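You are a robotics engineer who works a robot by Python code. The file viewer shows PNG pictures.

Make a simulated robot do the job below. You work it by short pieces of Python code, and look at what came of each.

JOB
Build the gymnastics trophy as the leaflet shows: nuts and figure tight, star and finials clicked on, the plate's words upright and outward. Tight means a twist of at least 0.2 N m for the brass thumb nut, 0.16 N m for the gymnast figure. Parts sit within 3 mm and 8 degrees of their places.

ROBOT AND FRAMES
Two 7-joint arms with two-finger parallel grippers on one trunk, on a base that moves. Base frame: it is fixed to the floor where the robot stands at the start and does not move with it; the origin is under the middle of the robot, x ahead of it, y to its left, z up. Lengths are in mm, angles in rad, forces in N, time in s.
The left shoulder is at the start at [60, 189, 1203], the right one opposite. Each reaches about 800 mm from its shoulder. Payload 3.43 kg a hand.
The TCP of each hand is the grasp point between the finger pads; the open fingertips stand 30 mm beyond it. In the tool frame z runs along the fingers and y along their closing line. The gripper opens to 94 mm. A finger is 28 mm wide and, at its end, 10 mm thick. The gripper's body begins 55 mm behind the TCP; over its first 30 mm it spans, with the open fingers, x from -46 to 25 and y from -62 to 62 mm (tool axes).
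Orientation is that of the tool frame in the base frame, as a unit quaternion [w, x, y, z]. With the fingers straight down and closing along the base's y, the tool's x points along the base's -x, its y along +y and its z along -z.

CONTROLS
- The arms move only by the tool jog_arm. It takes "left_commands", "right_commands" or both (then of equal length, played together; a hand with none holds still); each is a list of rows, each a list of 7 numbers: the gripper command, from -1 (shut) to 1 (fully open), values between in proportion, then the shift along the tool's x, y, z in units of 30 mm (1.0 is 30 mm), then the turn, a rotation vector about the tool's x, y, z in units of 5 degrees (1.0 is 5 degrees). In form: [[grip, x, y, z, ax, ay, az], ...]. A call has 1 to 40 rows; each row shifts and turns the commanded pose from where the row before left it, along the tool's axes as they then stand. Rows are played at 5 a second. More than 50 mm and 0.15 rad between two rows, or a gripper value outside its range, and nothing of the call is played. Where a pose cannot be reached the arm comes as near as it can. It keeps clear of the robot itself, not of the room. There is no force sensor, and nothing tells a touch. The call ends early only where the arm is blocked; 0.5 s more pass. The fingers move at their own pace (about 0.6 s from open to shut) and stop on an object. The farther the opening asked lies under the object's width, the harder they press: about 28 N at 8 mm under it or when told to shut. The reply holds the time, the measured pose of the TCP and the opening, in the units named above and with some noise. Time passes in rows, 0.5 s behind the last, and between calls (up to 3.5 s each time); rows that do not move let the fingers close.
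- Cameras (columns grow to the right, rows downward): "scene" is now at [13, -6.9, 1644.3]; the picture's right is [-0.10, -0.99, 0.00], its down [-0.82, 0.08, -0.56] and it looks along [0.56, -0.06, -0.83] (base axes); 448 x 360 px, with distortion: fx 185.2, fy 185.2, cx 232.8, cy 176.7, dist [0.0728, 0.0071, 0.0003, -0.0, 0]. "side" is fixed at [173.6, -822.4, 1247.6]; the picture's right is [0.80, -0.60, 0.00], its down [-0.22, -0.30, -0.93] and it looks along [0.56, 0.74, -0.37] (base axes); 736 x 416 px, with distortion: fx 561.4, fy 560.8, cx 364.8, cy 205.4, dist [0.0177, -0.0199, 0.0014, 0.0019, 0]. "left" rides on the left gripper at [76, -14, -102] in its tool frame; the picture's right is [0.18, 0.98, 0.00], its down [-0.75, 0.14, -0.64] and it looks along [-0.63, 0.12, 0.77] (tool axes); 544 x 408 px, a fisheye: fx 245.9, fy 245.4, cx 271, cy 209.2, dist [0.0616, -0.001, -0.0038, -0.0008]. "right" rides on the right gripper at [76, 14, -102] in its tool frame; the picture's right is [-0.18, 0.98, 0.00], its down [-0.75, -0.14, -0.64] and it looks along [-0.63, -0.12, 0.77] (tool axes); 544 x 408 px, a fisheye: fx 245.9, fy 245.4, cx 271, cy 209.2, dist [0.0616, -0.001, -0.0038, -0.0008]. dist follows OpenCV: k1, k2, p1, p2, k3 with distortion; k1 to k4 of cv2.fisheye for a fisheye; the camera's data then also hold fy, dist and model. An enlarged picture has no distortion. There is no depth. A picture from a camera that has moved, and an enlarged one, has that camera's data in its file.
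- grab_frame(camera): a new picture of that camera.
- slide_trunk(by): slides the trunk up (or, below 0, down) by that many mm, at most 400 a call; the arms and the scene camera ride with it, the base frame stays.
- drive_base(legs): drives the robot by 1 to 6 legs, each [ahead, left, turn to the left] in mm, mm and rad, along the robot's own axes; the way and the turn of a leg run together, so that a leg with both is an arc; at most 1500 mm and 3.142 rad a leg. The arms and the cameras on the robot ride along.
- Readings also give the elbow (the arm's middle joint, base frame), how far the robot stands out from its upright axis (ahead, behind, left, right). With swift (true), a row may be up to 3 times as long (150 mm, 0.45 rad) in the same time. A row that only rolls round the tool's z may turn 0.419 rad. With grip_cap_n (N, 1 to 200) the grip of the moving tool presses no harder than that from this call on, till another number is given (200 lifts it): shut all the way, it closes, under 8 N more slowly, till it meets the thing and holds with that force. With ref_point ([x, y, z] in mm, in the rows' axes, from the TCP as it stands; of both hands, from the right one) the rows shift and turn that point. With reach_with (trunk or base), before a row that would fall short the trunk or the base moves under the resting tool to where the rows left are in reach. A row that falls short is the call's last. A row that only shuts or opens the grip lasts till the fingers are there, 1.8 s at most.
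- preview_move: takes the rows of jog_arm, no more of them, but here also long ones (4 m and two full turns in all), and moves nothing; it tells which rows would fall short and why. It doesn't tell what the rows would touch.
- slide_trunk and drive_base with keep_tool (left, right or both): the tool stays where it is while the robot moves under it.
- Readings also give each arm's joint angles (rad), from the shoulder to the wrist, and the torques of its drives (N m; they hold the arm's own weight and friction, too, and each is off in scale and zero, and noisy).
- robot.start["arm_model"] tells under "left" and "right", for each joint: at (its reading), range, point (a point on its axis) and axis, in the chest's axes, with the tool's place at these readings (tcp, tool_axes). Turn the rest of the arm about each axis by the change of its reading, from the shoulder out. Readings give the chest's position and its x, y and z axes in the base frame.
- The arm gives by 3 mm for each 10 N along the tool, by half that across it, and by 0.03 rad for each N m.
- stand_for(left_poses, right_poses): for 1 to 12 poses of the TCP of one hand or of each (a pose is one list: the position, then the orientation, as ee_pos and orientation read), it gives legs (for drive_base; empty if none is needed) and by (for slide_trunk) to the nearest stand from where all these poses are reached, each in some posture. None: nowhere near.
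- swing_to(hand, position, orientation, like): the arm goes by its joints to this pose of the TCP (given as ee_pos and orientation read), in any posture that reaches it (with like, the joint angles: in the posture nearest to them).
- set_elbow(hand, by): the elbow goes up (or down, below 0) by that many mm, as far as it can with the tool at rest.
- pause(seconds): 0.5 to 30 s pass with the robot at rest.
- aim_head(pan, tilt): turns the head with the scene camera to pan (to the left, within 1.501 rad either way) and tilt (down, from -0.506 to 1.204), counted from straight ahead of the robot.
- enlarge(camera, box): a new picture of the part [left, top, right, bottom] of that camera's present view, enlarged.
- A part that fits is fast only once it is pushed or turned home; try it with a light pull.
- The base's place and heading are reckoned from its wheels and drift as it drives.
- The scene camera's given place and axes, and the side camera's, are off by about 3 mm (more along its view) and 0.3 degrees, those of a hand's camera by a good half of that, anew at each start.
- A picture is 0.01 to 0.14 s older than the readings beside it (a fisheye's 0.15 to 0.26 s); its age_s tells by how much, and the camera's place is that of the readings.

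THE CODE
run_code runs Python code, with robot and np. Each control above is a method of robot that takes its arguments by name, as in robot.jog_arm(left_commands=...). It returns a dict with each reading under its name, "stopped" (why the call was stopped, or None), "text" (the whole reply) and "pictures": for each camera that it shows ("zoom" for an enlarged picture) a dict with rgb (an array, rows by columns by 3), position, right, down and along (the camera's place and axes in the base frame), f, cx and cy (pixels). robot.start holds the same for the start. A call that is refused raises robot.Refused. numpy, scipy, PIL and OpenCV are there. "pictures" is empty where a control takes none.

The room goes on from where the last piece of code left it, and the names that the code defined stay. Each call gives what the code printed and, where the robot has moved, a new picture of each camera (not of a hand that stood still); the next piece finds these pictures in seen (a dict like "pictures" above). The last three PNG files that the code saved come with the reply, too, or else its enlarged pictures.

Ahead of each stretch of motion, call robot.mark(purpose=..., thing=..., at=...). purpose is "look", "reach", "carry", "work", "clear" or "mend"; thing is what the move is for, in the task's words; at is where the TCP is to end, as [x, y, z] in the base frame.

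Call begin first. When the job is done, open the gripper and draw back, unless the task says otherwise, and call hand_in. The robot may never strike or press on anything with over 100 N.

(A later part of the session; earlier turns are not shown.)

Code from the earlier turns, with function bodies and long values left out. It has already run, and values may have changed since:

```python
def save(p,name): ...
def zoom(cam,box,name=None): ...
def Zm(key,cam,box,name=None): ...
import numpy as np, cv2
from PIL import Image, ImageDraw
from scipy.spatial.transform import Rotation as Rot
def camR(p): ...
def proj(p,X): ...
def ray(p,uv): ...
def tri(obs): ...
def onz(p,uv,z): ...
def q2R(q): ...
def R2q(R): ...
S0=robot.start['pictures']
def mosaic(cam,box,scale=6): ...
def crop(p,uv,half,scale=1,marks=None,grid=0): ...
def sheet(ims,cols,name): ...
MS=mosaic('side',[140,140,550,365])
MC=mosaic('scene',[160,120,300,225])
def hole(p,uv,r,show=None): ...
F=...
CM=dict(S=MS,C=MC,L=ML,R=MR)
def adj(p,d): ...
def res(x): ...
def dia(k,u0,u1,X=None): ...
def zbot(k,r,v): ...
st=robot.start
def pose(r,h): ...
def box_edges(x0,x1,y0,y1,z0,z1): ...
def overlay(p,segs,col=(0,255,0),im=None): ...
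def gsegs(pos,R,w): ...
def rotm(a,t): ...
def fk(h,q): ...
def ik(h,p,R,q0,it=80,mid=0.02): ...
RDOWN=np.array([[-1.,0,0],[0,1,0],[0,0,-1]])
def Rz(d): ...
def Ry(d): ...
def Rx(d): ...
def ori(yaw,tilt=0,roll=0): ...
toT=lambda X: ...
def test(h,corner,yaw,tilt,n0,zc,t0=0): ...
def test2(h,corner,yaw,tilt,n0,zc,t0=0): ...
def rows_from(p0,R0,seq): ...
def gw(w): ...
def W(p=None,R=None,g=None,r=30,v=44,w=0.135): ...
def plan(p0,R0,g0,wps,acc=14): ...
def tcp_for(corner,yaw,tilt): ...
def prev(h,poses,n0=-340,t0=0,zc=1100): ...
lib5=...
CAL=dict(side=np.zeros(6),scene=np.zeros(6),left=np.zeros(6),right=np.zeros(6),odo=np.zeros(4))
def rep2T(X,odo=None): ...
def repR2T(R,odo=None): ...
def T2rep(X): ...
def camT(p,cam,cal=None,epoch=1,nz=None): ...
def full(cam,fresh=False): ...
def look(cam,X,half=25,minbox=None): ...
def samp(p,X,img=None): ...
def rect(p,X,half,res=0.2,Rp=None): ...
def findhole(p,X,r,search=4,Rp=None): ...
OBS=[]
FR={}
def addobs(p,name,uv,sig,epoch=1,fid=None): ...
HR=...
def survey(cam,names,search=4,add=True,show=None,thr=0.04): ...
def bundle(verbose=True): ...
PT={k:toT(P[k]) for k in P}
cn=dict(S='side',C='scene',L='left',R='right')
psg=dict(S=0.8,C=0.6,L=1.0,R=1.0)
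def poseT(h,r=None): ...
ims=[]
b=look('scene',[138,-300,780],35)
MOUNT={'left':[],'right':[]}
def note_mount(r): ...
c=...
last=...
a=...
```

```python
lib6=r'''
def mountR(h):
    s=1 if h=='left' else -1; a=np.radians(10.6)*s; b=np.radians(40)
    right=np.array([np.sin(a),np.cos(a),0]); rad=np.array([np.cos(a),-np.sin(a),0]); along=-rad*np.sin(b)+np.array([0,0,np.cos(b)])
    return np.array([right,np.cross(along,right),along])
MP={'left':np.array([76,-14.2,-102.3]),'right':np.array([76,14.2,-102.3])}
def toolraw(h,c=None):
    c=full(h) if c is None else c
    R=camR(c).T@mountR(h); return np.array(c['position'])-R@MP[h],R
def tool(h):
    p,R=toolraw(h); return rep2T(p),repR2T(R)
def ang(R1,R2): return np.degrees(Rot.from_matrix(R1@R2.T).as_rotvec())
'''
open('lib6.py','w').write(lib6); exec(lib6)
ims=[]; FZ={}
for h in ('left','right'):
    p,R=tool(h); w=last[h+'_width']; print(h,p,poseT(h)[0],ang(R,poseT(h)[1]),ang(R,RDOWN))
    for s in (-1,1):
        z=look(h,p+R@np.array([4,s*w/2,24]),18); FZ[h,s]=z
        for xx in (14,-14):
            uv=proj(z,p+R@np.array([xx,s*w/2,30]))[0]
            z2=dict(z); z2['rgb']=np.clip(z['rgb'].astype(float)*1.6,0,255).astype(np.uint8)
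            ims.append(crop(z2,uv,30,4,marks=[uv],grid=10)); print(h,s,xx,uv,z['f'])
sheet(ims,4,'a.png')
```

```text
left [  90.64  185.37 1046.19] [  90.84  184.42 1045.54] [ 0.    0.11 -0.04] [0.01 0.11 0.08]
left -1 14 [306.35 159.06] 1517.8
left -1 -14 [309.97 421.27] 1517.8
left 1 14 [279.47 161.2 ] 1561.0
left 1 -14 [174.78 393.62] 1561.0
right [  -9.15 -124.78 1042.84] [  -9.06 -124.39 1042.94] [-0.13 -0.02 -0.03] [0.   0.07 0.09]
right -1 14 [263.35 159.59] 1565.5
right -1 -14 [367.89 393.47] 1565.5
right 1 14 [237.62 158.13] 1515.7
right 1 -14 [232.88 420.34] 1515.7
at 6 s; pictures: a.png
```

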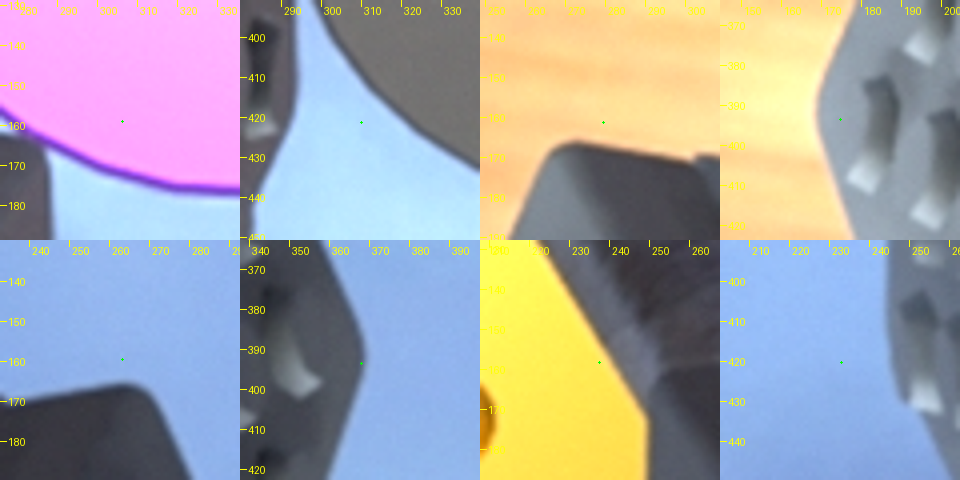

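```python
lib5=lib5.replace("mu=np.zeros(len(x0)); mu[28:28+3*len(names)]=x0[28:28+3*len(names)]","mu=np.zeros(len(x0)); mu[28:28+3*len(names)]=x0[28:28+3*len(names)]\n    for k,(m_,s_) in PRI.items():\n        if k in ni: mu[ni[k]:ni[k]+3]=m_; pr[ni[k]:ni[k]+3]=s_")
src=lib5[lib5.index('def bundle'):]; exec(src); open('lib5.py','w').write(lib5)
PRI={'tipA':([14,47.3,30],[.4,.5,.5]),'tipB':([-14,47.3,30],[.4,.5,.5])}
PT['tipA']=np.array([14,47.3,30.]); PT['tipB']=np.array([-14,47.3,30.])
for (h,s,nm,uv) in [('left',-1,'tipA',(288,164)),('left',-1,'tipB',(294,420)),('left',1,'tipA',(268,165)),('left',1,'tipB',(167,391)),('right',-1,'tipA',(269,164)),('right',-1,'tipB',(370,391)),('right',1,'tipA',(249,164)),('right',1,'tipB',(244,420))]:
    addobs(FZ[h,s],nm,uv,1.5); OBS[-1]['tool']=(*toolraw(h,FZ[h,s]['raw']),np.array([1,s,1]))
bundle(); print(PT['tipA'],PT['tipB'])
for k in ('rodLt','rodRt','rodLf','rodRf','stud','gold1','gold2','plateTL'): print(k,PT[k])
def pick(items,name,cols=4,half=30,scale=4,hm=10):
    ims=[]; out=[]
    for cam,X in items:
        X=PT[X] if isinstance(X,str) else np.array(X,float)
        z=look(cam,X,hm); 
        if z is None: out.append(None); continue
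        uv=proj(z,X)[0]; im=crop(z,uv,half,scale,marks=[uv],grid=10 if half<=40 else 20); ImageDraw.Draw(im).text((20,im.size[1]-12),f'{len(out)} {cam}',fill=(255,0,0)); ims.append(im); out.append(z)
    sheet(ims,cols,name); return out
PK=pick([('scene','rodLt'),('scene','rodRt'),('scene','rodLf'),('scene','rodRf'),('scene','stud'),('right','rodLt'),('right','rodLf'),('right','rodRf'),('right','stud'),('left','stud'),('side','rodRt'),('side','stud')],'a.png')
PK2=pick([('left',[272,259,780])],'b.png',half=180,scale=3,hm=60)
PK3=pick([('scene',[-47.5,40,798]),('scene',[-47.5,-40,798]),('right',[-47.5,40,798]),('right',[-47.5,-40,798]),('scene',[138,-300,780]),('scene',[272,259,780])],'c.png',half=50,scale=4,cols=3)
```

```text
rms 0.34 n 134 bad []
side [-0.26  1.3  -5.12] [-0.17  0.1   0.14] sd [1.57 1.63 1.72]
scene [-2.04 -0.28 -2.78] [-0.14 -0.16  0.23] sd [1.82 1.58 1.25]
left [ 0.33  0.29 -0.28] [ 0.08 -0.02  0.02] sd [0.26 0.42 0.86]
right [-0.45 -0.32  0.18] [-0.11 -0.07  0.08] sd [0.26 0.42 0.85]
odo [ 0.95 -0.88 -0.12] -0.003 [0.7  0.66 0.28]
[13.74 47.35 29.87] [-13.79  47.47  30.17]
rodLt [  1.57  62.02 972.72]
rodRt [  1.69 -62.42 972.53]
rodLf [  1.57  61.73 781.67]
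rodRf [  1.57 -62.5  781.27]
stud [  1.77   0.16 787.84]
gold1 [ 93.86 -28.78 770.6 ]
gold2 [ -59.1  -208.9   770.49]
plateTL [274.71 300.24 788.53]
at 6 s; pictures: a.png, c.png
```

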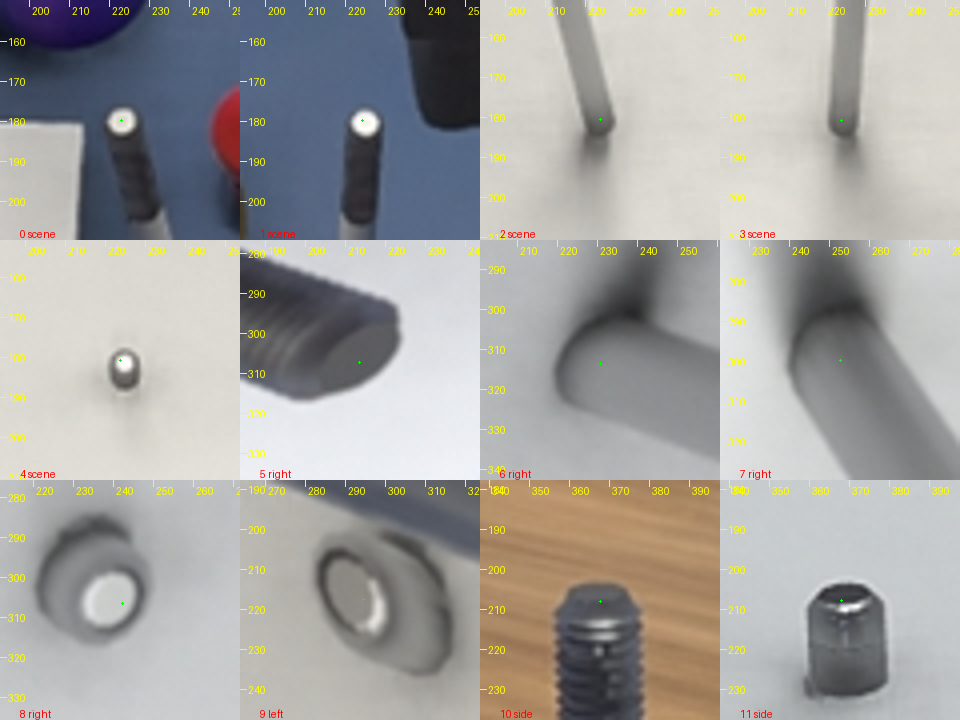

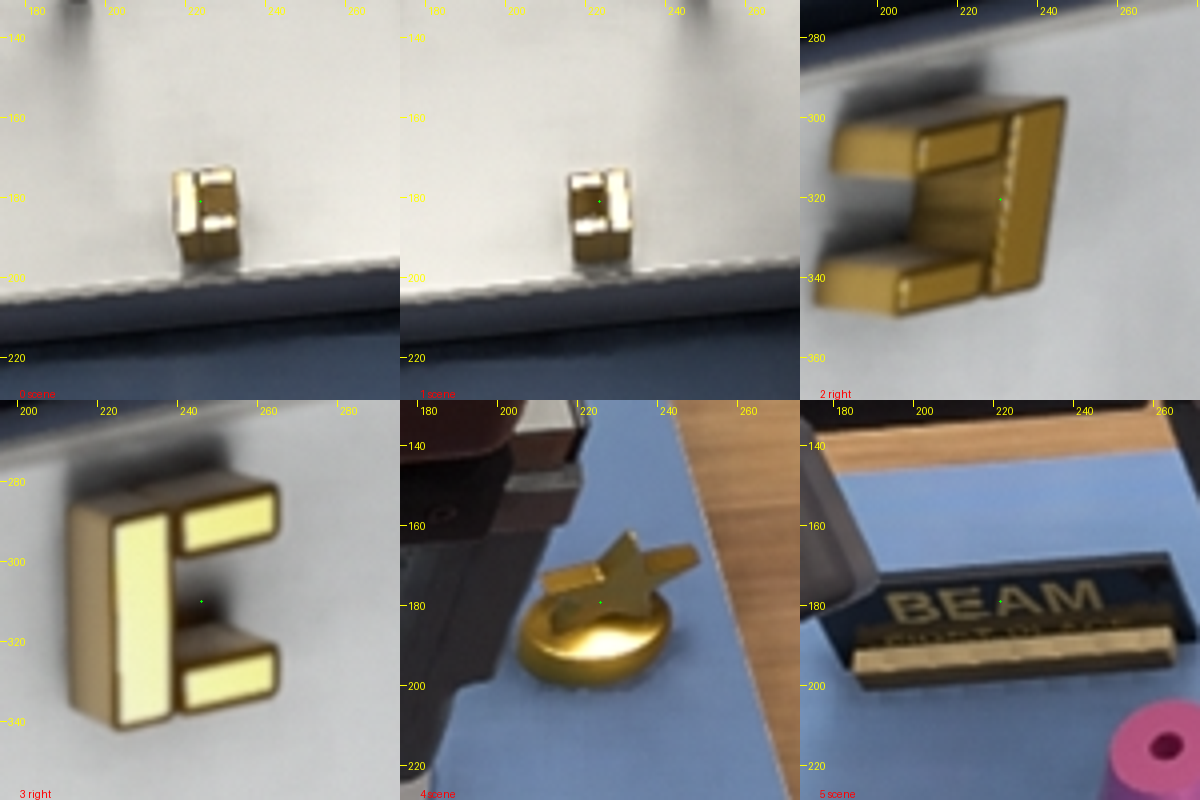

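```python
OBS[:]=[o for o in OBS if not(o['name']=='stud' and o['epoch']==0)]
for i,nm,uv,sg in [(0,'rodLt',(223.3,180),.5),(1,'rodRt',(224.3,180.3),.5),(4,'stud',(223.5,181.5),.6),(5,'rodLt',(223,305.5),1.5),(6,'rodLf',(229,314),2),(7,'rodRf',(252,310),2),(8,'stud',(239,305),1),(9,'stud',(289,215.5),1),(10,'rodRt',(367.3,207),.7),(11,'stud',(369,206.5),.7)]:
    addobs(PK[i],nm,uv,sg)
PT['brL']=np.array([-46,41,797.]); PT['brR']=np.array([-46,-41,797.])
for i,nm,uv,sg in [(0,'brL',(223.5,181),.7),(1,'brR',(225.5,181),.7),(2,'brL',(230,323),1.5),(3,'brR',(239.5,311.5),1.5)]: addobs(PK3[i],nm,uv,sg)
PRI['brL']=([-46,41,797.3],[5,5,1]); PRI['brR']=([-46,-41,797.3],[5,5,1])
bundle()
for k in ('rodLt','rodRt','rodLf','rodRf','stud','gold1','gold2','brL','brR'): print(k,PT[k])
crop(PK2[0],(272,272),(190,90),4,grid=20).save('a.png')
```

```text
rms 0.39 n 144 bad [(('right', 6.0), 'rodRf', [0.1, -4.0])]
side [-0.51  1.07 -5.41] [-0.16  0.07  0.15] sd [1.49 1.5  1.58]
scene [-3.17 -0.27 -2.91] [-0.16 -0.23  0.25] sd [1.58 1.4  1.2 ]
left [ 0.37  0.28 -0.14] [ 0.08 -0.01  0.02] sd [0.26 0.4  0.77]
right [-0.46 -0.36  0.4 ] [-0.11 -0.07  0.07] sd [0.26 0.4  0.76]
odo [ 0.96 -0.91 -0.15] -0.012 [0.6  0.59 0.27]
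rodLt [  1.1   61.95 973.56]
rodRt [  1.74 -62.34 972.67]
rodLf [  1.77  61.45 781.49]
rodRf [  2.18 -62.61 781.02]
stud [  1.39  -0.76 788.52]
gold1 [ 94.03 -28.9  770.47]
gold2 [ -58.99 -209.    770.38]
brL [-46.77  40.1  797.21]
brR [-47.25 -41.59 797.5 ]
at 6 s; pictures: a.png
```

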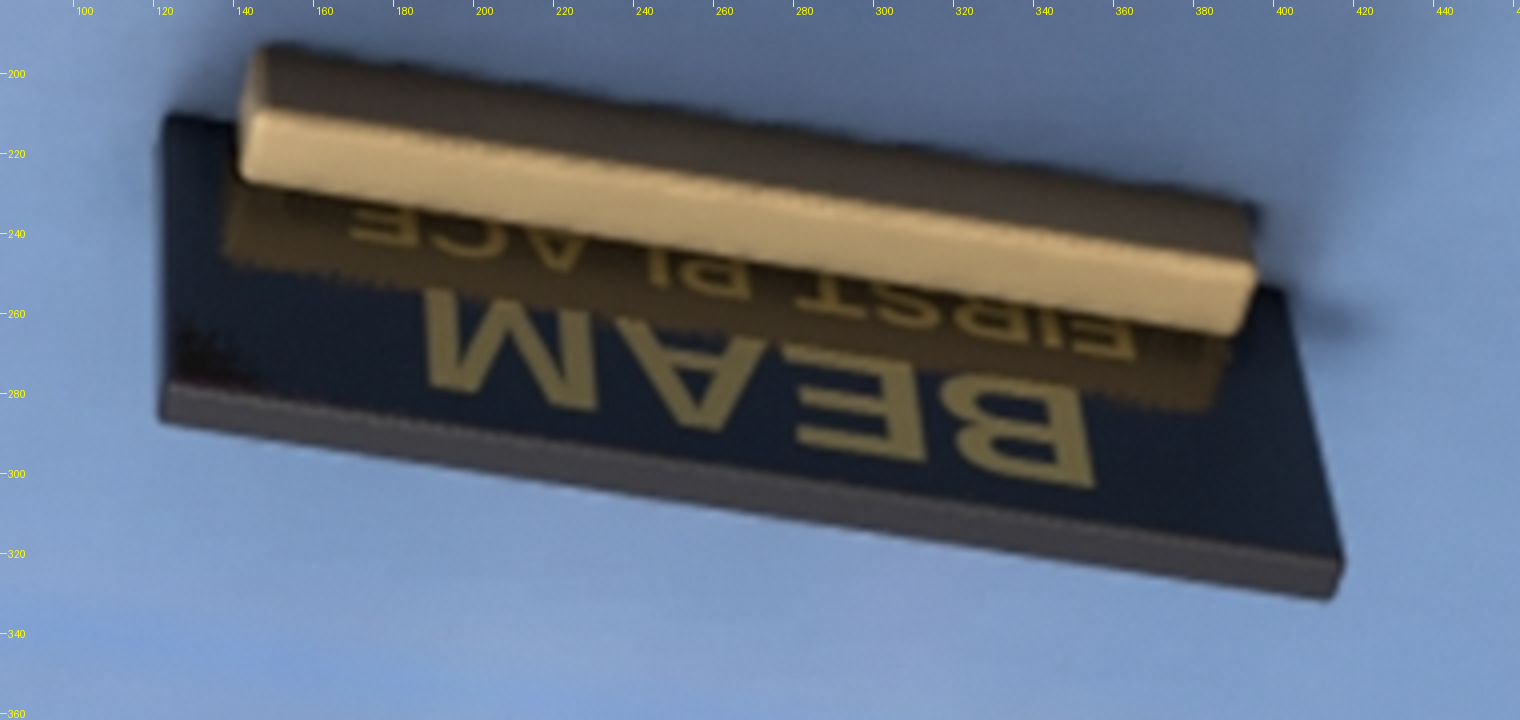

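```python
OBS[:]=[o for o in OBS if o['name']!='plateTL']
MS_T=camT(MS,'side',epoch=0)
for nm,uvl,uvs in [('pFL',(418,321.5),(860,279)),('pBL',(414.5,332),(865,277)),('pFR',(123,277),(1006,320)),('pBR',(120.5,287),(1011,318.5))]:
    PT[nm]=np.array([273,260,789.]); addobs(PK2[0],nm,uvl,1.0); addobs(MS_T,nm,uvs,1.5,epoch=0)
    PT[nm]=tri([(PK2[0],uvl),(MS_T,uvs)])[0]
bundle(False)
for k in ('pFL','pBL','pFR','pBR'): print(k,PT[k])
MS_T=camT(MS,'side',epoch=0); sc=camT(PK3[4]['raw'],'scene')
print('plate bottom',onz(camT(PK2[0]['raw'],'left'),(123,210),756.5),onz(camT(PK2[0]['raw'],'left'),(403,253),756.5))
print('star top',tri([(MS_T,(2086,816)),(sc,(233,163.5))]),'L',tri([(MS_T,(2022.5,840)),(sc,(211.3,173.5))]),'R',tri([(MS_T,(2144.5,871)),(sc,(249.5,167.3))]))
s0=camT(S0['side'],'side',epoch=0); c0=camT(S0['scene'],'scene',epoch=0)
LF=[tri([(s0,a),(c0,b)])[0] for a,b in [((439,94),(195,91)),((635,118),(260,77)),((592,272),(264,126)),((402,216),(208,140))]]; print(np.array(LF))
print('rails',[onz(MS_T,uv,766.5) for uv in [(1214,526),(1383,441),(1494,618),(1656,521)]])
print('fig',tri([(MS_T,(2222,462)),(camT(MC,'scene',epoch=0),(560,26))]),tri([(MS_T,(2167,697)),(camT(MC,'scene',epoch=0),(552,89))]))
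for k in PT: print(k,PT[k],end='; ')
```

```text
pFL [273.37 299.54 788.46]
pBL [276.86 299.69 788.47]
pFR [273.31 219.81 788.76]
pBR [276.64 219.81 788.6 ]
plate bottom [274.12 220.16 756.5 ] [273.79 299.87 756.5 ]
star top (array([ 140.65, -302.49,  801.95]), [0.35, 0.35]) L (array([ 139.15, -285.74,  789.85]), [0.27, 0.27]) R (array([ 142.52, -320.  ,  790.07]), [0.32, 0.32])
[[ 507.32   14.79 1010.45]
 [ 496.94 -408.09 1015.44]
 [ 350.86 -409.27  750.66]
 [ 357.57   10.91  754.26]]
rails [array([208.61,  61.49, 766.5 ]), array([307.75,  61.09, 766.5 ]), array([207.01, -60.05, 766.5 ]), array([307.25, -59.89, 766.5 ])]
fig (array([ 274.64, -278.53,  857.12]), [1.19, 1.19]) (array([ 264.32, -272.44,  779.77]), [0.25, 0.25])
nut1 [-41.73 293.89 766.84]; slabL [ 92.05 245.31 784.61]; slabR [ 83.35 121.67 772.71]; purple1 [151.06  96.12 826.36]; cone [224.37 217.05 788.5 ]; black1 [256.22  95.86 767.59]; gold1 [ 94.02 -28.94 770.46]; gold2 [ -59.   -209.02  770.42]; black2 [  28.37 -145.13  767.56]; silver1 [ 203.18 -134.06  768.72]; silver2 [ 112.   -236.53  768.78]; nut2 [208.93 -12.33 767.44]; teal1 [274.06 -23.39 796.7 ]; teal2 [ 301.14 -142.66  796.93]; purple2 [ 192.84 -209.7   826.86]; stud [  1.41  -0.81 788.53]; rodLt [  0.93  61.92 973.92]; rodRt [  1.74 -62.37 972.69]; rodLf [  1.78  61.41 781.48]; rodRf [  2.19 -62.65 781.03]; bFL [-54.76  99.74 779.36]; bFR [ -54.89 -100.15  779.98]; bBR [  43.19 -100.28  780.32]; bBL [ 42.82  98.16 780.87]; sFL [ 67.44 275.06 786.91]; sBL [120.59 270.91 787.41]; sBR [108.28  92.18 769.37]; sFR [ 56.51  95.25 767.66]; fin1 [-101.99  147.88  790.37]; fin2 [ 97.24  53.26 790.74]; sstud [ 87.26 179.71 822.46]; plateTL [275.06 300.2  788.27]; tipA [13.73 47.3  29.87]; tipB [-13.78  47.43  30.18]; brL [-46.75  40.08 797.19]; brR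 [-47.24 -41.62 797.49]; pFL [273.37 299.54 788.46]; pBL [276.86 299.69 788.47]; pFR [273.31 219.81 788.76]; pBR [276.64 219.81 788.6 ];
at 6 s; pictures: none, as the robot has not moved
```

```python
lib7=r'''
def cylpts(c,r,z0,z1,step=4):
    n=max(8,int(2*np.pi*r/step)); a=np.linspace(0,2*np.pi,n,endpoint=False); o=[]
    for z in np.linspace(z0,z1,max(2,int((z1-z0)/step)+1)): o.append(np.c_[c[0]+r*np.cos(a),c[1]+r*np.sin(a),np.full(n,z)])
    for rr_ in np.arange(0,r,step*1.5): o.append(np.c_[c[0]+rr_*np.cos(a[::2]),c[1]+rr_*np.sin(a[::2]),np.full(len(a[::2]),z1)])
    return np.vstack(o)
def quadpts(a,b,c,d,step=6):
    a,b,c,d=map(np.array,(a,b,c,d)); u=np.linspace(0,1,max(2,int(np.linalg.norm(b-a)/step)+1))[:,None,None]; v=np.linspace(0,1,max(2,int(np.linalg.norm(d-a)/step)+1))[None,:,None]
    return ((a*(1-u)+b*u)*(1-v)+(d*(1-u)+c*u)*v).reshape(-1,3)
def boxpts(n0,n1,t0,t1,z0,z1,step=5):
    return np.vstack([quadpts((n0,t0,z),(n1,t0,z),(n1,t1,z),(n0,t1,z),step) for z in np.linspace(z0,z1,max(2,int((z1-z0)/8)+1))])
def gboxes(w):
    B=[]
    for s in (-1,1):
        B+=[('finger',(0,s*(w/2+5),15),(14,5,15)),('finger2',(0,s*(w/2+7.5),-27),(16,7.5,28))]
    B+=[('body',(0,0,-80),(25,52,25)),('back',(-35,0,-82),(11,30,25)),('ring',(0,0,-155),(40,40,50))]
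    return B
def clearance(h,p,R,w,skip=(),held=None):
    s=-1 if h=='left' else 1
    B=gboxes(w)+[('cam',(86,s*16,-113),(21,18,21)),('bracket',(55,s*10,-122),(25,10,12)),('wrist',(0,0,-225),(50,50,40))]+([('held',)+tuple(held)] if held else [])
    best={}
    for k,pts in OBST.items():
        if k in skip: continue
        if np.linalg.norm(pts.mean(0)-p)>550: continue
        L=(pts-p)@R
        for nm,c,hs in B:
            q=np.abs(L-c)-hs; d=(np.linalg.norm(np.maximum(q,0),axis=1)+np.minimum(q.max(1),0)).min()
            if d<best.get(k,(1e9,))[0]: best[k]=(d,nm)
    for nm,c,hs in B:
        d=(p+R@np.array(c))[2]-np.abs(R[2])@np.array(hs)-ZM
        if d<best.get('mat',(1e9,))[0]: best['mat']=(d,nm)
    return best
def check(h,seq,p0,R0,g0,skip=(),held=None,lim=12,wmin=0):
    res={}; prev=(p0,R0,g0)
    for i,(p,R,g) in enumerate(seq):
        n=max(1,int(np.linalg.norm(p-prev[0])/20))
        for f in np.linspace(0,1,n+1)[1:]:
            for k,(d,nm) in clearance(h,prev[0]*(1-f)+p*f,R,max(wmin,(g+1)*47),skip,held).items():
                if d<res.get(k,(1e9,))[0]: res[k]=(d,nm,i)
        prev=(p,R,g)
    return {k:(round(float(v[0]),1),v[1],v[2]) for k,v in res.items() if v[0]<lim}
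GRIP={'left':1.0,'right':1.0}; CMD={}
def mark(purpose,thing,at): robot.mark(purpose=purpose,thing=thing,at=[round(float(v),1) for v in T2rep(at)])
def report(h):
    p,R=tool(h); s=f"{h} at {p} w {last[h+'_width']}"
    if h in CMD: s+=f" err {p-CMD[h][0]} ang {ang(R,CMD[h][1])}"
    print(s,'q',np.array(last[h+'_joint angles']),'chest',last['chest position'][2],'t',last['clock'],'STOP '+str(last['stopped']) if last['stopped'] else '')
def play(h,seq,p0,R0,**kw):
    global last
    rows=rows_from(p0,R0,seq)
    for i in range(0,len(rows),40):
        last=robot.jog_arm(**{h+'_commands':rows[i:i+40]},**kw)
        if last['stopped']: print(last['text']); break
    GRIP[h]=seq[-1][2]; CMD[h]=(seq[-1][0],seq[-1][1])
def go(h,wps,mk=None,dry=False,skip=(),held=None,tail=(),base='meas',minclear=0.4,quiet=False,**kw):
    p0,R0=tool(h) if base=='meas' else CMD[h]
    seq=plan(p0,R0,GRIP[h],wps) if wps else []
    pe,Re=(seq[-1][0],seq[-1][1]) if seq else (p0,R0)
    wmin=last[h+'_width'] if held else 0
    c=check(h,seq,p0,R0,GRIP[h],skip,held,wmin=wmin)
    seq=seq+[(pe,Re,g) for g in tail]
    rows=rows_from(p0,R0,seq)
    pv=robot.preview_move(**{h+'_commands':rows[:40]})['text'] if wps else 'every row'
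    if not quiet or dry: print(len(seq),'rows; near:',c,'' if pv.startswith('every row') else pv)
    if dry: return seq
    if not pv.startswith('every row') or any(v[0]<minclear for v in c.values()): raise RuntimeError(f'not played {c} {pv}')
    if mk: mark(mk[0],mk[1],pe)
    play(h,seq,p0,R0,**kw)
    if not quiet: report(h)
def V(*a): return np.array(a,float)
'''
open('lib7.py','w').write(lib7); exec(lib7)
ZM=756.5; ZB=780.7
DIM=dict(nut=(13,11),purple=(18,70),teal=(18,40),black=(21,11),silver=(24,12),gold=(26,14),fin=(11,34))
OBST={}
for k in ['nut1','nut2','purple1','purple2','teal1','teal2','black1','black2','silver1','silver2','gold1','gold2','fin1','fin2']:
    r_,h_=DIM[k[:-1]]; OBST[k]=cylpts(PT[k],r_,ZM,ZM+h_)
OBST['cone']=np.vstack([cylpts(PT['cone'],20,ZM,ZM+10),cylpts(PT['cone'],15,ZM,ZM+22),cylpts(PT['cone'],10,ZM,ZM+32)])
OBST['rodL']=cylpts(PT['rodLt'],3,ZB,973.5); OBST['rodR']=cylpts(PT['rodRt'],3,ZB,973.5)
OBST['base']=boxpts(-55.5,44,-101,99.5,ZB-16,ZB)
OBST['brackets']=np.vstack([boxpts(-52.5,-41.5,33,44,ZB,ZB+16.5,3),boxpts(-52.5,-41.5,-45.5,-34.5,ZB,ZB+16.5,3)])
OBST['slab']=np.vstack([quadpts(PT['sFL'],PT['sBL'],PT['sBR'],PT['sFR']),cylpts(PT['sstud'],3,778,823)])
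OBST['plate']=boxpts(273.4,276.8,219.8,299.6,ZM,788.5); OBST['holder']=boxpts(267,283,224,295,ZM,766.5)
OBST['rails']=np.vstack([boxpts(208,308,56,66,ZM,766.5),boxpts(207,307,-65,-55,ZM,766.5)])
OBST['star']=np.vstack([boxpts(137,145,-321,-285,ZM,802),cylpts((140.7,-302.7),16,ZM,ZM+12)])
OBST['figure']=np.vstack([boxpts(250,290,-310,-235,ZM+50,858),cylpts((264,-272.5),15,ZM,ZM+50)])
OBST['leaflet']=quadpts(*LF,step=12)
PLC=V(275.05,259.7,801); Rp=ori(-90)
seq=go('left',[W(PLC+V(-45,-10,120),ori(-80),gw(36),r=70),W(PLC+V(0,0,40),Rp,gw(30),r=20),W(PLC,v=18)],dry=True)
```

```text
18 rows; near: {'holder': (8.3, 'finger', 17)}
at 6 s; pictures: scene, side
```

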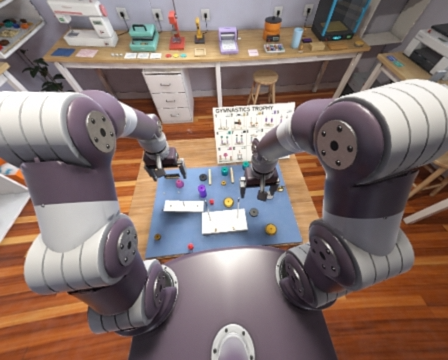

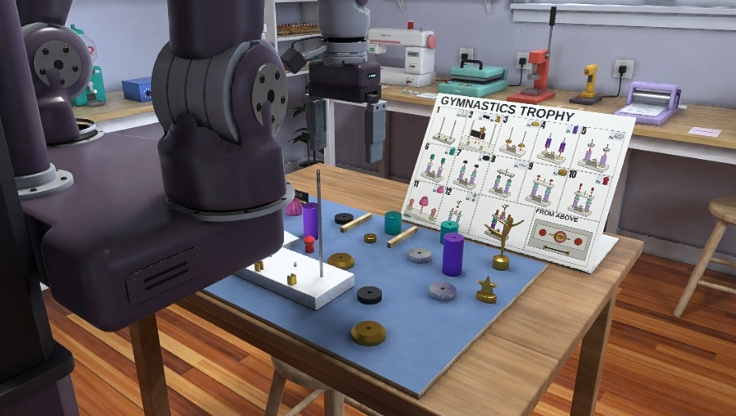

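```python
go('left',[W(PLC+V(-45,-10,120),ori(-80),gw(36),r=70),W(PLC+V(0,0,40),Rp,gw(30),r=20),W(PLC+V(0,0,10),v=20)],mk=('reach','plate'))
print(poseT('left')[0], survey('left',['cone','black1','purple1','teal1','nut2','slabL','slabR'],search=3))
PK=pick([('left',k) for k in ('pFL','pBL','pFR','pBR')],'a.png',half=50,scale=3)
```

```text
17 rows; near: {} 
left at [274.61 260.29 812.06] w 30.2 err [-0.44  0.59  1.06] ang [ 0.15 -0.04  0.  ] q [ 0.13  1.41  0.07  0.75 -0.    0.91 -1.7 ] chest 1151.7 t 10.3 
[274.29 258.6  810.25] {'cone': ([-3.5, -2.3], 0.58, 0.37, True), 'black1': ([2.1, -0.1], 0.01, -0.02, False), 'purple1': ([3.0, -0.6], 0.01, -0.0, False), 'teal1': ([0.7, -2.3], 0.0, -0.0, False), 'nut2': ([3.1, 3.2], 0.01, 0.0, False), 'slabL': ([-3.5, -2.1], 0.16, -0.0, False), 'slabR': ([-3.5, -3.5], 0.16, -0.0, False)}
at 10 s; pictures: scene, left, side, a.png
```

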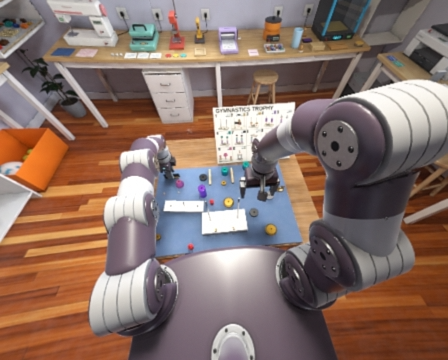

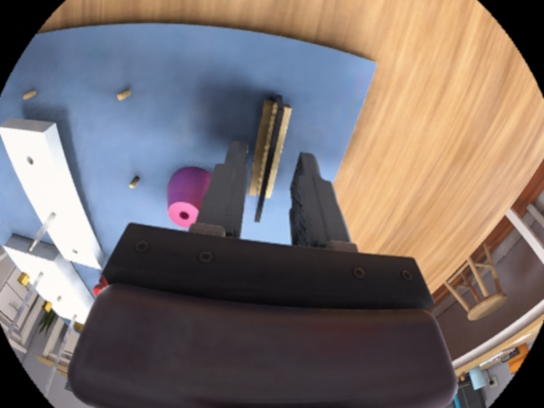

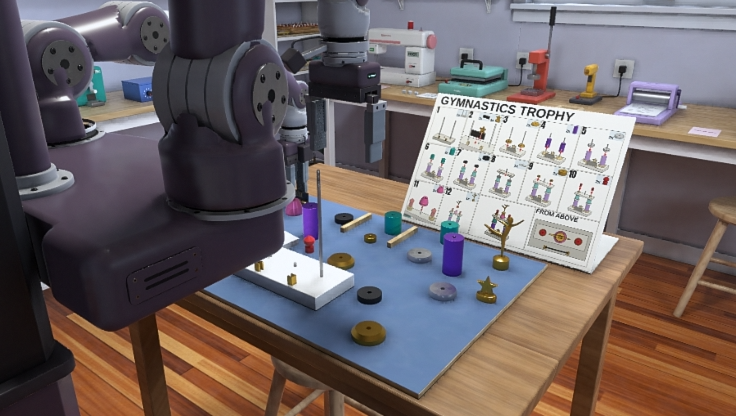

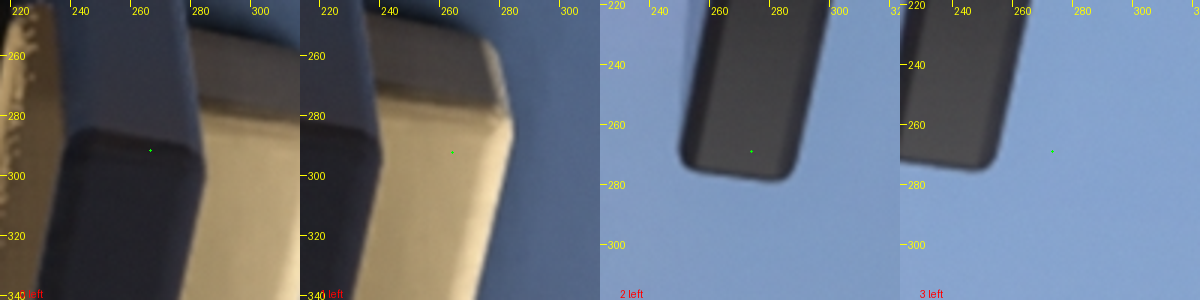

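```python
OBS.pop()
print(survey('left',['cone','slabL','slabR'],search=7,show='b.png'))
for i,nm,uv in [(0,'pFL',(240,283)),(1,'pBL',(241,286)),(2,'pFR',(248.5,274)),(3,'pBR',(253,276.5))]: addobs(PK[i],nm,uv,2.5)
p,R=tool('left'); ims=[]
for cam in ('side','scene'):
    z=look(cam,p+R@V(0,0,15),30); im=overlay(z,gsegs(p,R,30.2)[:24]); z2=dict(z); z2['rgb']=np.array(im); ims.append(crop(z2,proj(z,p+R@V(0,0,15))[0],100,3))
sheet(ims,2,'a.png')
bundle()
for k in ('pFL','pBL','pFR','pBR','cone','stud','rodLt','rodRt'): print(k,PT[k])
print(FR[('left',last['clock'])],tool('left')[0])
```

```text
{'cone': ([-3.4, -2.3], 0.58, 0.36, True), 'slabL': ([-6.5, -2.1], 0.61, 0.21, True), 'slabR': ([-6.5, -4.5], 0.52, 0.12, False)}
rms 0.43 n 156 bad [(('right', 6.0), 'rodRf', [0.2, -4.4]), (('left', 10.3), 'slabL', [7.1, 0.1])]
side [ 0.26  1.32 -2.2 ] [-0.2   0.23  0.03] sd [1.35 1.4  1.28]
scene [-2.35 -1.51 -1.38] [-0.04 -0.13  0.25] sd [1.56 1.33 1.13]
left [ 0.03  0.5  -0.25] [-0.03 -0.13 -0.01] sd [0.22 0.38 0.7 ]
right [-0.92 -0.22  0.37] [-0.18 -0.23  0.05] sd [0.23 0.39 0.68]
odo [ 0.55 -0.09 -0.26] -0.019 [0.55 0.52 0.27]
pFL [270.91 300.94 789.81]
pBL [274.56 301.03 789.77]
pFR [270.8  221.32 790.24]
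pBR [274.44 221.26 790.04]
cone [221.76 217.9  790.32]
stud [  0.56   0.89 789.43]
rodLt [  0.09  62.93 974.59]
rodRt [  1.08 -61.06 972.97]
[ 0.32 -0.27 -0.46  0.   -0.    0.  ] [274.17 261.15 811.94]
at 10 s; pictures: b.png, a.png
```

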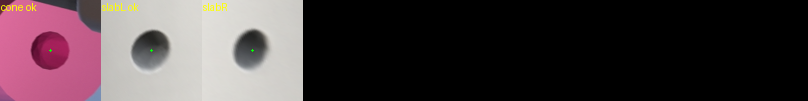

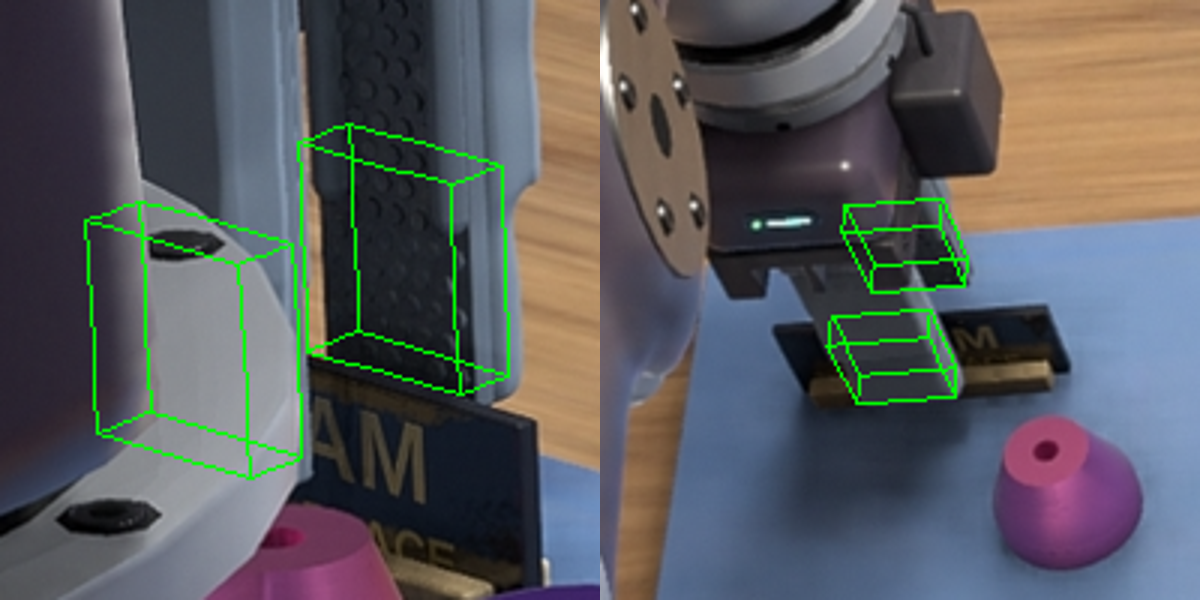

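```python
lib8=r'''
BASEF={'side':561.4,'scene':185.2,'left':245.9,'right':245.9}
for c in BASEF:
    if len(CAL[c])==6: CAL[c]=np.r_[CAL[c],0,0,0]
def camfix(p,d):
    R=camR(p); q=dict(p); q['position']=np.array(p['position'])+R.T@d[:3]; q['right'],q['down'],q['along']=Rot.from_rotvec(d[3:6]).as_matrix()@R
    q['cx']=p['cx']+d[7]*p['f']; q['cy']=p['cy']+d[8]*p['f']; q['f']=p['f']*(1+d[6])
    if 'fy' in p: q['fy']=p['fy']*(1+d[6])
    return q
def camT(p,cam,cal=None,epoch=1,nz=None):
    cal=CAL if cal is None else cal
    q=camfix(p,cal[cam]); odo=cal['odo'] if (epoch==1 and cam!='side') else np.zeros(4)
    pos=rep2T(q['position'],odo); R=repR2T(np.array([q['right'],q['down'],q['along']]).T,odo).T
    if nz is not None: pos=pos+nz[:3]; R=R@Rot.from_rotvec(nz[3:]).as_matrix().T
    q['position']=pos; q['right'],q['down'],q['along']=R; q['raw']={k:v for k,v in p.items() if k!='rgb'}; q['cam']=cam
    return q
def bundle(verbose=True,fs=0.004,pp=0.004,ps=0.3,rs=0.0007):
    names=sorted({o['name'] for o in OBS}); fids=sorted({o['fid'] for o in OBS if o['cam']!='side'},key=str)
    cams=['side','scene','left','right']; ni={k:40+3*i for i,k in enumerate(names)}; fi={f:40+3*len(names)+6*i for i,f in enumerate(fids)}
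    x0=np.r_[np.concatenate([CAL[c] for c in cams]),CAL['odo'],np.concatenate([PT[k] for k in names]),np.concatenate([FR.get(f,np.zeros(6)) for f in fids])]
    pr=np.r_[[3,3,4,.005,.005,.005,fs,pp,pp]*2,[2,2,2,.004,.004,.004,fs,pp,pp]*2,[8,8,0.3,.01],np.full(3*len(names),1e4),np.tile([ps]*3+[rs]*3,len(fids))]
    mu=np.zeros(len(x0)); mu[40:40+3*len(names)]=x0[40:40+3*len(names)]
    for k,(m_,s_) in PRI.items():
        if k in ni: mu[ni[k]:ni[k]+3]=m_; pr[ni[k]:ni[k]+3]=s_
    def one(o,x):
        cal={o['cam']:x[9*cams.index(o['cam']):][:9],'odo':x[36:40]}
        X=x[ni[o['name']]:][:3]
        if 'tool' in o:
            X=o['tool'][0]+o['tool'][1]@(X*o['tool'][2]+o.get('off',0))
            if o['cam'] in ('left','right') and not o.get('other'): return (proj(camfix(o['raw'],cal[o['cam']]),X)[0]-o['uv'])/o['sig']
            X=rep2T(X,cal['odo'] if o['epoch'] else np.zeros(4))
        q=camT(o['raw'],o['cam'],cal,o['epoch'],x[fi[o['fid']]:][:6] if o['fid'] in fi else None)
        return (proj(q,X)[0]-o['uv'])/o['sig']
    x=x0.copy(); st_=np.where(pr<0.02,1e-5,1e-2); st_[[k for f in fi.values() for k in range(f,f+3)]]=1e-2
    for it in range(4):
        J=np.zeros((2*len(OBS),len(x))); r=np.zeros(2*len(OBS))
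        for j,o in enumerate(OBS):
            r0=one(o,x); w=1/np.sqrt(1+(r0@r0)/6); c=9*cams.index(o['cam'])
            idx=list(range(c,c+9))+list(range(ni[o['name']],ni[o['name']]+3))+([36,37,38,39] if o['epoch'] else [])+(list(range(fi[o['fid']],fi[o['fid']]+6)) if o['fid'] in fi else [])
            for i in idx:
                x[i]+=st_[i]; J[2*j:2*j+2,i]=w*(one(o,x)-r0)/st_[i]; x[i]-=st_[i]
            r[2*j:2*j+2]=w*r0; o['res']=r0
        A=J.T@J+np.diag(1/pr**2); dx=-np.linalg.solve(A,J.T@r+(x-mu)/pr**2); x+=dx
        if np.abs(dx/st_).max()<5: break
    sd=np.sqrt(np.diag(np.linalg.inv(A)))
    for i,c in enumerate(cams): CAL[c]=x[9*i:9*i+9].copy()
    CAL['odo']=x[36:40].copy()
    for k in names: PT[k]=x[ni[k]:][:3].copy()
    for f in fids: FR[f]=x[fi[f]:][:6].copy()
    print('chi2',(r@r).round(1),'prior',(((x-mu)/pr)**2).sum().round(1),'n',len(OBS),'bad',[(o['fid'],o['name'],o['res'].round(1).tolist()) for o in OBS if np.linalg.norm(o['res'])>3.5])
    if verbose:
        for i,c in enumerate(cams): print(c,CAL[c][:3],np.degrees(CAL[c][3:6]),'f,pp permille',CAL[c][6:]*1000)
        print('odo',CAL['odo'][:3],np.degrees(CAL['odo'][3]).round(3))
'''
open('lib8.py','w').write(lib8); exec(lib8)
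import time; t0=time.time()
bundle(fs=1e-5,pp=1e-5); print(time.time()-t0)
bundle(fs=1e-5,pp=1e-5,ps=1.2,rs=0.003); print({k:(v[:3].round(1).tolist(),np.degrees(v[3:]).round(2).tolist()) for k,v in FR.items()})
bundle()
for k in ('pFL','pBL','pFR','pBR','cone','stud','rodLt','rodRt','gold1'): print(k,PT[k])
```

```text
chi2 57.9 prior 23.6 n 156 bad [(('right', 6.0), 'rodRf', [0.3, -4.4])]
side [ 0.64  1.7  -1.96] [-0.22  0.26  0.01] f,pp permille [-0.  0.  0.]
scene [-2.16 -1.8  -1.26] [-0.02 -0.11  0.25] f,pp permille [-0. -0. -0.]
left [-0.02  0.53 -0.28] [-0.03 -0.15 -0.  ] f,pp permille [-0.  0. -0.]
right [-1.03 -0.17  0.42] [-0.2  -0.27  0.03] f,pp permille [-0. -0.  0.]
odo [ 0.5  -0.   -0.31] -0.007
1.0309569835662842
chi2 39.4 prior 14.4 n 156 bad [(('right', 6.0), 'rodRf', [-0.2, -3.7])]
side [-0.9   0.62 -2.75] [-0.16  0.12  0.1 ] f,pp permille [-0. -0.  0.]
scene [-2.44 -0.64 -1.62] [-0.09 -0.15  0.23] f,pp permille [-0. -0. -0.]
left [0.16 0.3  0.12] [ 0.04 -0.07 -0.07] f,pp permille [-0.  0. -0.]
right [-0.55 -0.34  0.59] [-0.14 -0.11  0.11] f,pp permille [-0. -0.  0.]
odo [ 1.13 -0.35 -0.11] -0.053
{('left', -1): ([0.0, -0.4, 0.5], [-0.07, -0.04, 0.07]), ('right', -1): ([0.5, 0.4, -0.0], [0.08, -0.04, -0.02]), ('scene', -1): ([-0.1, 0.1, 0.5], [-0.0, 0.02, -0.01]), ('left', 3.9): ([-0.6, -0.4, 0.3], [-0.06, 0.02, 0.11]), ('right', 3.9): ([-0.3, 0.5, 0.0], [0.01, 0.0, -0.01]), ('scene', 3.9): ([0.3, 0.1, -0.4], [-0.03, -0.03, 0.03]), ('left', 6.0): ([-0.6, -0.1, 0.8], [-0.03, 0.03, 0.03]), ('right', 6.0): ([0.5, 0.1, -1.3], [0.14, 0.09, -0.05]), ('scene', 6.0): ([-0.1, 0.3, 0.0], [-0.06, -0.02, 0.01]), ('left', 10.3): ([0.9, -0.5, -1.2], [0.03, -0.1, 0.01])}
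chi2 47.7 prior 17.4 n 156 bad [(('right', 6.0), 'rodRf', [0.1, -4.2])]
side [-0.62  1.79 -1.09] [-0.2   0.19  0.06] f,pp permille [-0.62  0.8   1.13]
scene [-2.26 -1.63 -0.87] [-0.1  -0.13  0.24] f,pp permille [-1.49  0.63 -1.22]
left [-0.15  0.24  0.57] [-0.12 -0.15 -0.02] f,pp permille [-4.56 -0.88 -3.17]
right [-1.28 -0.12  0.63] [-0.22 -0.19  0.03] f,pp permille [-2.75 -2.99 -0.18]
odo [ 0.54  0.34 -0.19] -0.014
pFL [270.53 301.68 790.84]
pBL [274.17 301.77 790.82]
pFR [270.54 222.13 791.  ]
pBR [274.17 222.08 790.81]
cone [221.62 218.75 791.08]
stud [  0.19   1.51 790.14]
rodLt [  0.19  63.69 974.43]
rodRt [  0.79 -60.23 973.36]
gold1 [ 92.18 -26.45 772.34]
at 10 s; pictures: none, as the robot has not moved
```

```python
BK=dict(fs=0.002,pp=0.001,ps=0.8,rs=0.0018)
OBS[:]=[o for o in OBS if not(o['name']=='rodRf' and o['fid']==('right',6.0))]
bundle(False,**BK)
def local(h,X):
    """where X (bundle) is for the hand in its present pose, taking this frame's own offset into account"""
    f=FR.get((h,last['clock']))
    if f is None: return np.array(X,float)
    c=camT(full(h),h)['position']; return c+Rot.from_rotvec(f[3:]).as_matrix().T@(X-c-f[:3])
pc={k:local('left',PT[k]) for k in ('pFL','pBL','pFR','pBR')}; print(pc)
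c=np.mean(list(pc.values()),0); print(c,tool('left')[0])
tg=V(c[0],c[1],c[2]+12.5)
go('left',[W(tg,Rp,gw(16),v=10)],mk=('reach','plate'),tail=[gw(6),-1,-1,-1])
pl_grip=tool('left'); pl_c=c
```

```text
chi2 36.7 prior 15.9 n 155 bad []
{'pFL': array([270.87, 301.02, 790.63]), 'pBL': array([274.52, 301.1 , 790.6 ]), 'pFR': array([270.73, 221.4 , 790.92]), 'pBR': array([274.36, 221.35, 790.72])}
[272.62 261.22 790.72] [274.55 260.97 812.06]
6 rows; near: {'plate': (3.8, 'finger', 1), 'holder': (6.7, 'finger', 1)} 
left at [273.32 261.19 802.7 ] w 2.9 err [ 0.7  -0.02 -0.52] ang [ 0.03  0.07 -0.11] q [ 0.13  1.43  0.07  0.75 -0.    0.9  -1.7 ] chest 1151.7 t 12.3
at 12 s; pictures: scene, left, side
```

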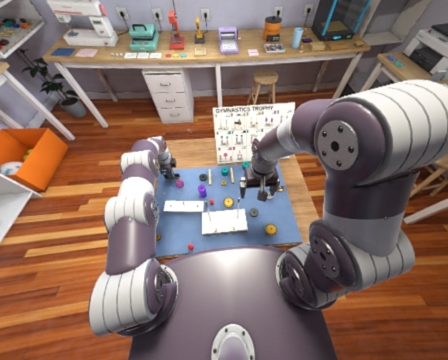

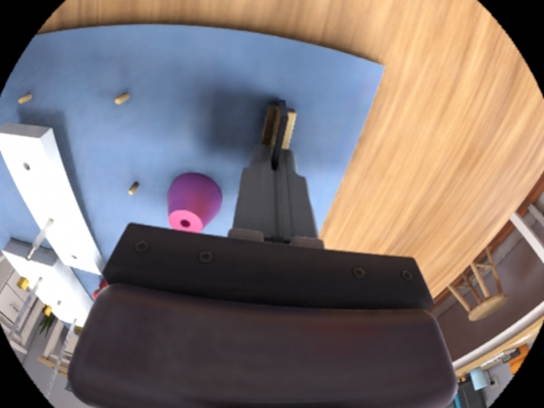

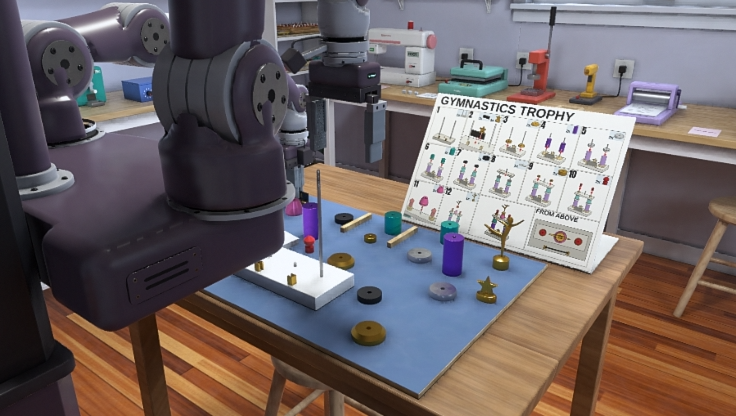

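```python
lib9=r'''
def prep(h,wps,skip=(),held=None,tail=(),base='meas',minclear=0.4):
    p0,R0=tool(h) if base=='meas' else CMD[h]
    seq=plan(p0,R0,GRIP[h],wps); c=check(h,seq,p0,R0,GRIP[h],skip,held,wmin=last[h+'_width'] if held else 0)
    seq=seq+[(seq[-1][0],seq[-1][1],g) for g in tail]
    print(h,len(seq),'rows; near:',c)
    if any(v[0]<minclear for v in c.values()): raise RuntimeError('too near')
    return dict(h=h,seq=seq,p0=p0,R0=R0,g0=GRIP[h])
def go2(A,B,mk,delay=(0,0),dry=False,**kw):
    global last
    n=max(len(A['seq'])+delay[0],len(B['seq'])+delay[1]); rows={}; SQ={}
    for S,d in zip((A,B),delay):
        s=[(S['p0'],S['R0'],S['g0'])]*d+S['seq']; s=s+[s[-1]]*(n-len(s)); SQ[S['h']]=s; rows[S['h']+'_commands']=rows_from(S['p0'],S['R0'],s)
    dm=min(np.linalg.norm((a[0]+a[1]@u)-(b[0]+b[1]@v)) for a,b in zip(SQ['left'],SQ['right']) for u in (V(0,0,15),V(0,0,-80),V(0,0,-205),V(85,0,-110)) for v in (V(0,0,15),V(0,0,-80),V(0,0,-205),V(85,0,-110)))
    pv=robot.preview_move(**{k:v[:40] for k,v in rows.items()})['text']; print(n,'rows, hands apart',round(dm),pv)
    if dry: return
    if not pv.startswith('every row') or dm<115: raise RuntimeError('not played')
    mark(mk[0],mk[1],A['seq'][-1][0])
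    for i in range(0,n,40):
        last=robot.jog_arm(**{k:v[i:i+40] for k,v in rows.items()},**kw)
        if last['stopped']: print(last['text']); break
    for S in (A,B):
        h=S['h']; GRIP[h]=S['seq'][-1][2]; CMD[h]=S['seq'][-1][:2]; report(h)
'''
open('lib9.py','w').write(lib9); exec(lib9)
ZM=758.3; ZB=782.4
def rebuild_static():
    for k in ['nut1','nut2','purple1','purple2','teal1','teal2','black1','black2','silver1','silver2','gold1','gold2','fin1','fin2']:
        if k in OBST:
            r_,h_=DIM[k[:-1]]; OBST[k]=cylpts(PT[k],r_,ZM,ZM+h_)
    OBST['rodL']=cylpts(PT['rodLt'],3,ZB,974.5); OBST['rodR']=cylpts(PT['rodRt'],3,ZB,974.5)
    c=(PT['rodLt']+PT['rodRt'])/2
    OBST['base']=boxpts(c[0]-57,c[0]+43,c[1]-100,c[1]+100,ZB-16,ZB)
    OBST['brackets']=np.vstack([boxpts(c[0]-54,c[0]-42.5,c[1]+34,c[1]+45,ZB,ZB+16.5,3),boxpts(c[0]-54,c[0]-42.5,c[1]-45,c[1]-34,ZB,ZB+16.5,3)])
rebuild_static(); del OBST['plate']
print({k:PT[k] for k in ('brL','brR','stud','rodLt','rodRt','gold2','black2','nut1')})
BR=(PT['brL']+PT['brR'])/2; p=tool('left')[0]
A=prep('left',[W(p+V(0,0,40),r=20,v=20),W(V(200,240,900),r=60),W(V(-78,165,900),r=70),W(V(-78,10,885),r=35),W(V(BR[0],BR[1],868),r=10),W(V(BR[0],BR[1],854),v=12)],held=((0,0,28),(40,1.6,16)),skip=('holder',))
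STAR=V(139.5,-301,758.3)
B=prep('right',[W(V(70,-240,1020),r=80),W(STAR+V(0,0,150),ori(6),gw(64),r=30),W(STAR+V(0,0,92),ori(6.5),gw(60),v=25)])
go2(A,B,('carry','plate'))
```

```text
{'brL': array([-47.04,  41.43, 797.42]), 'brR': array([-47.45, -40.17, 797.58]), 'stud': array([  0.82,   0.61, 789.53]), 'rodLt': array([  0.63,  62.81, 974.13]), 'rodRt': array([  1.13, -61.21, 973.2 ]), 'gold2': array([ -59.67, -207.33,  771.48]), 'black2': array([  27.38, -143.55,  768.69]), 'nut1': array([-42.76, 294.16, 768.65])}
left 20 rows; near: {'brackets': (11.1, 'held', 19), 'mat': (8.9, 'held', 0)}
right 12 rows; near: {}
20 rows, hands apart 328 every row is in reach
left at [-48.79   1.26 853.38] w 2.9 err [-1.54  0.63 -0.62] ang [-0.09  0.17  0.11] q [-0.69  0.45  0.7   1.87  0.04  0.11 -0.92] chest 1149.4 t 17.5 
right at [ 136.54 -301.56  850.33] w 60.1 err [-2.96 -0.56  0.03] ang [ 0.09  0.09 -0.05] q [ 0.27  0.86  0.28  1.55  0.    0.44 -0.38] chest 1149.4 t 17.5
at 18 s; pictures: scene, right, left, side
```

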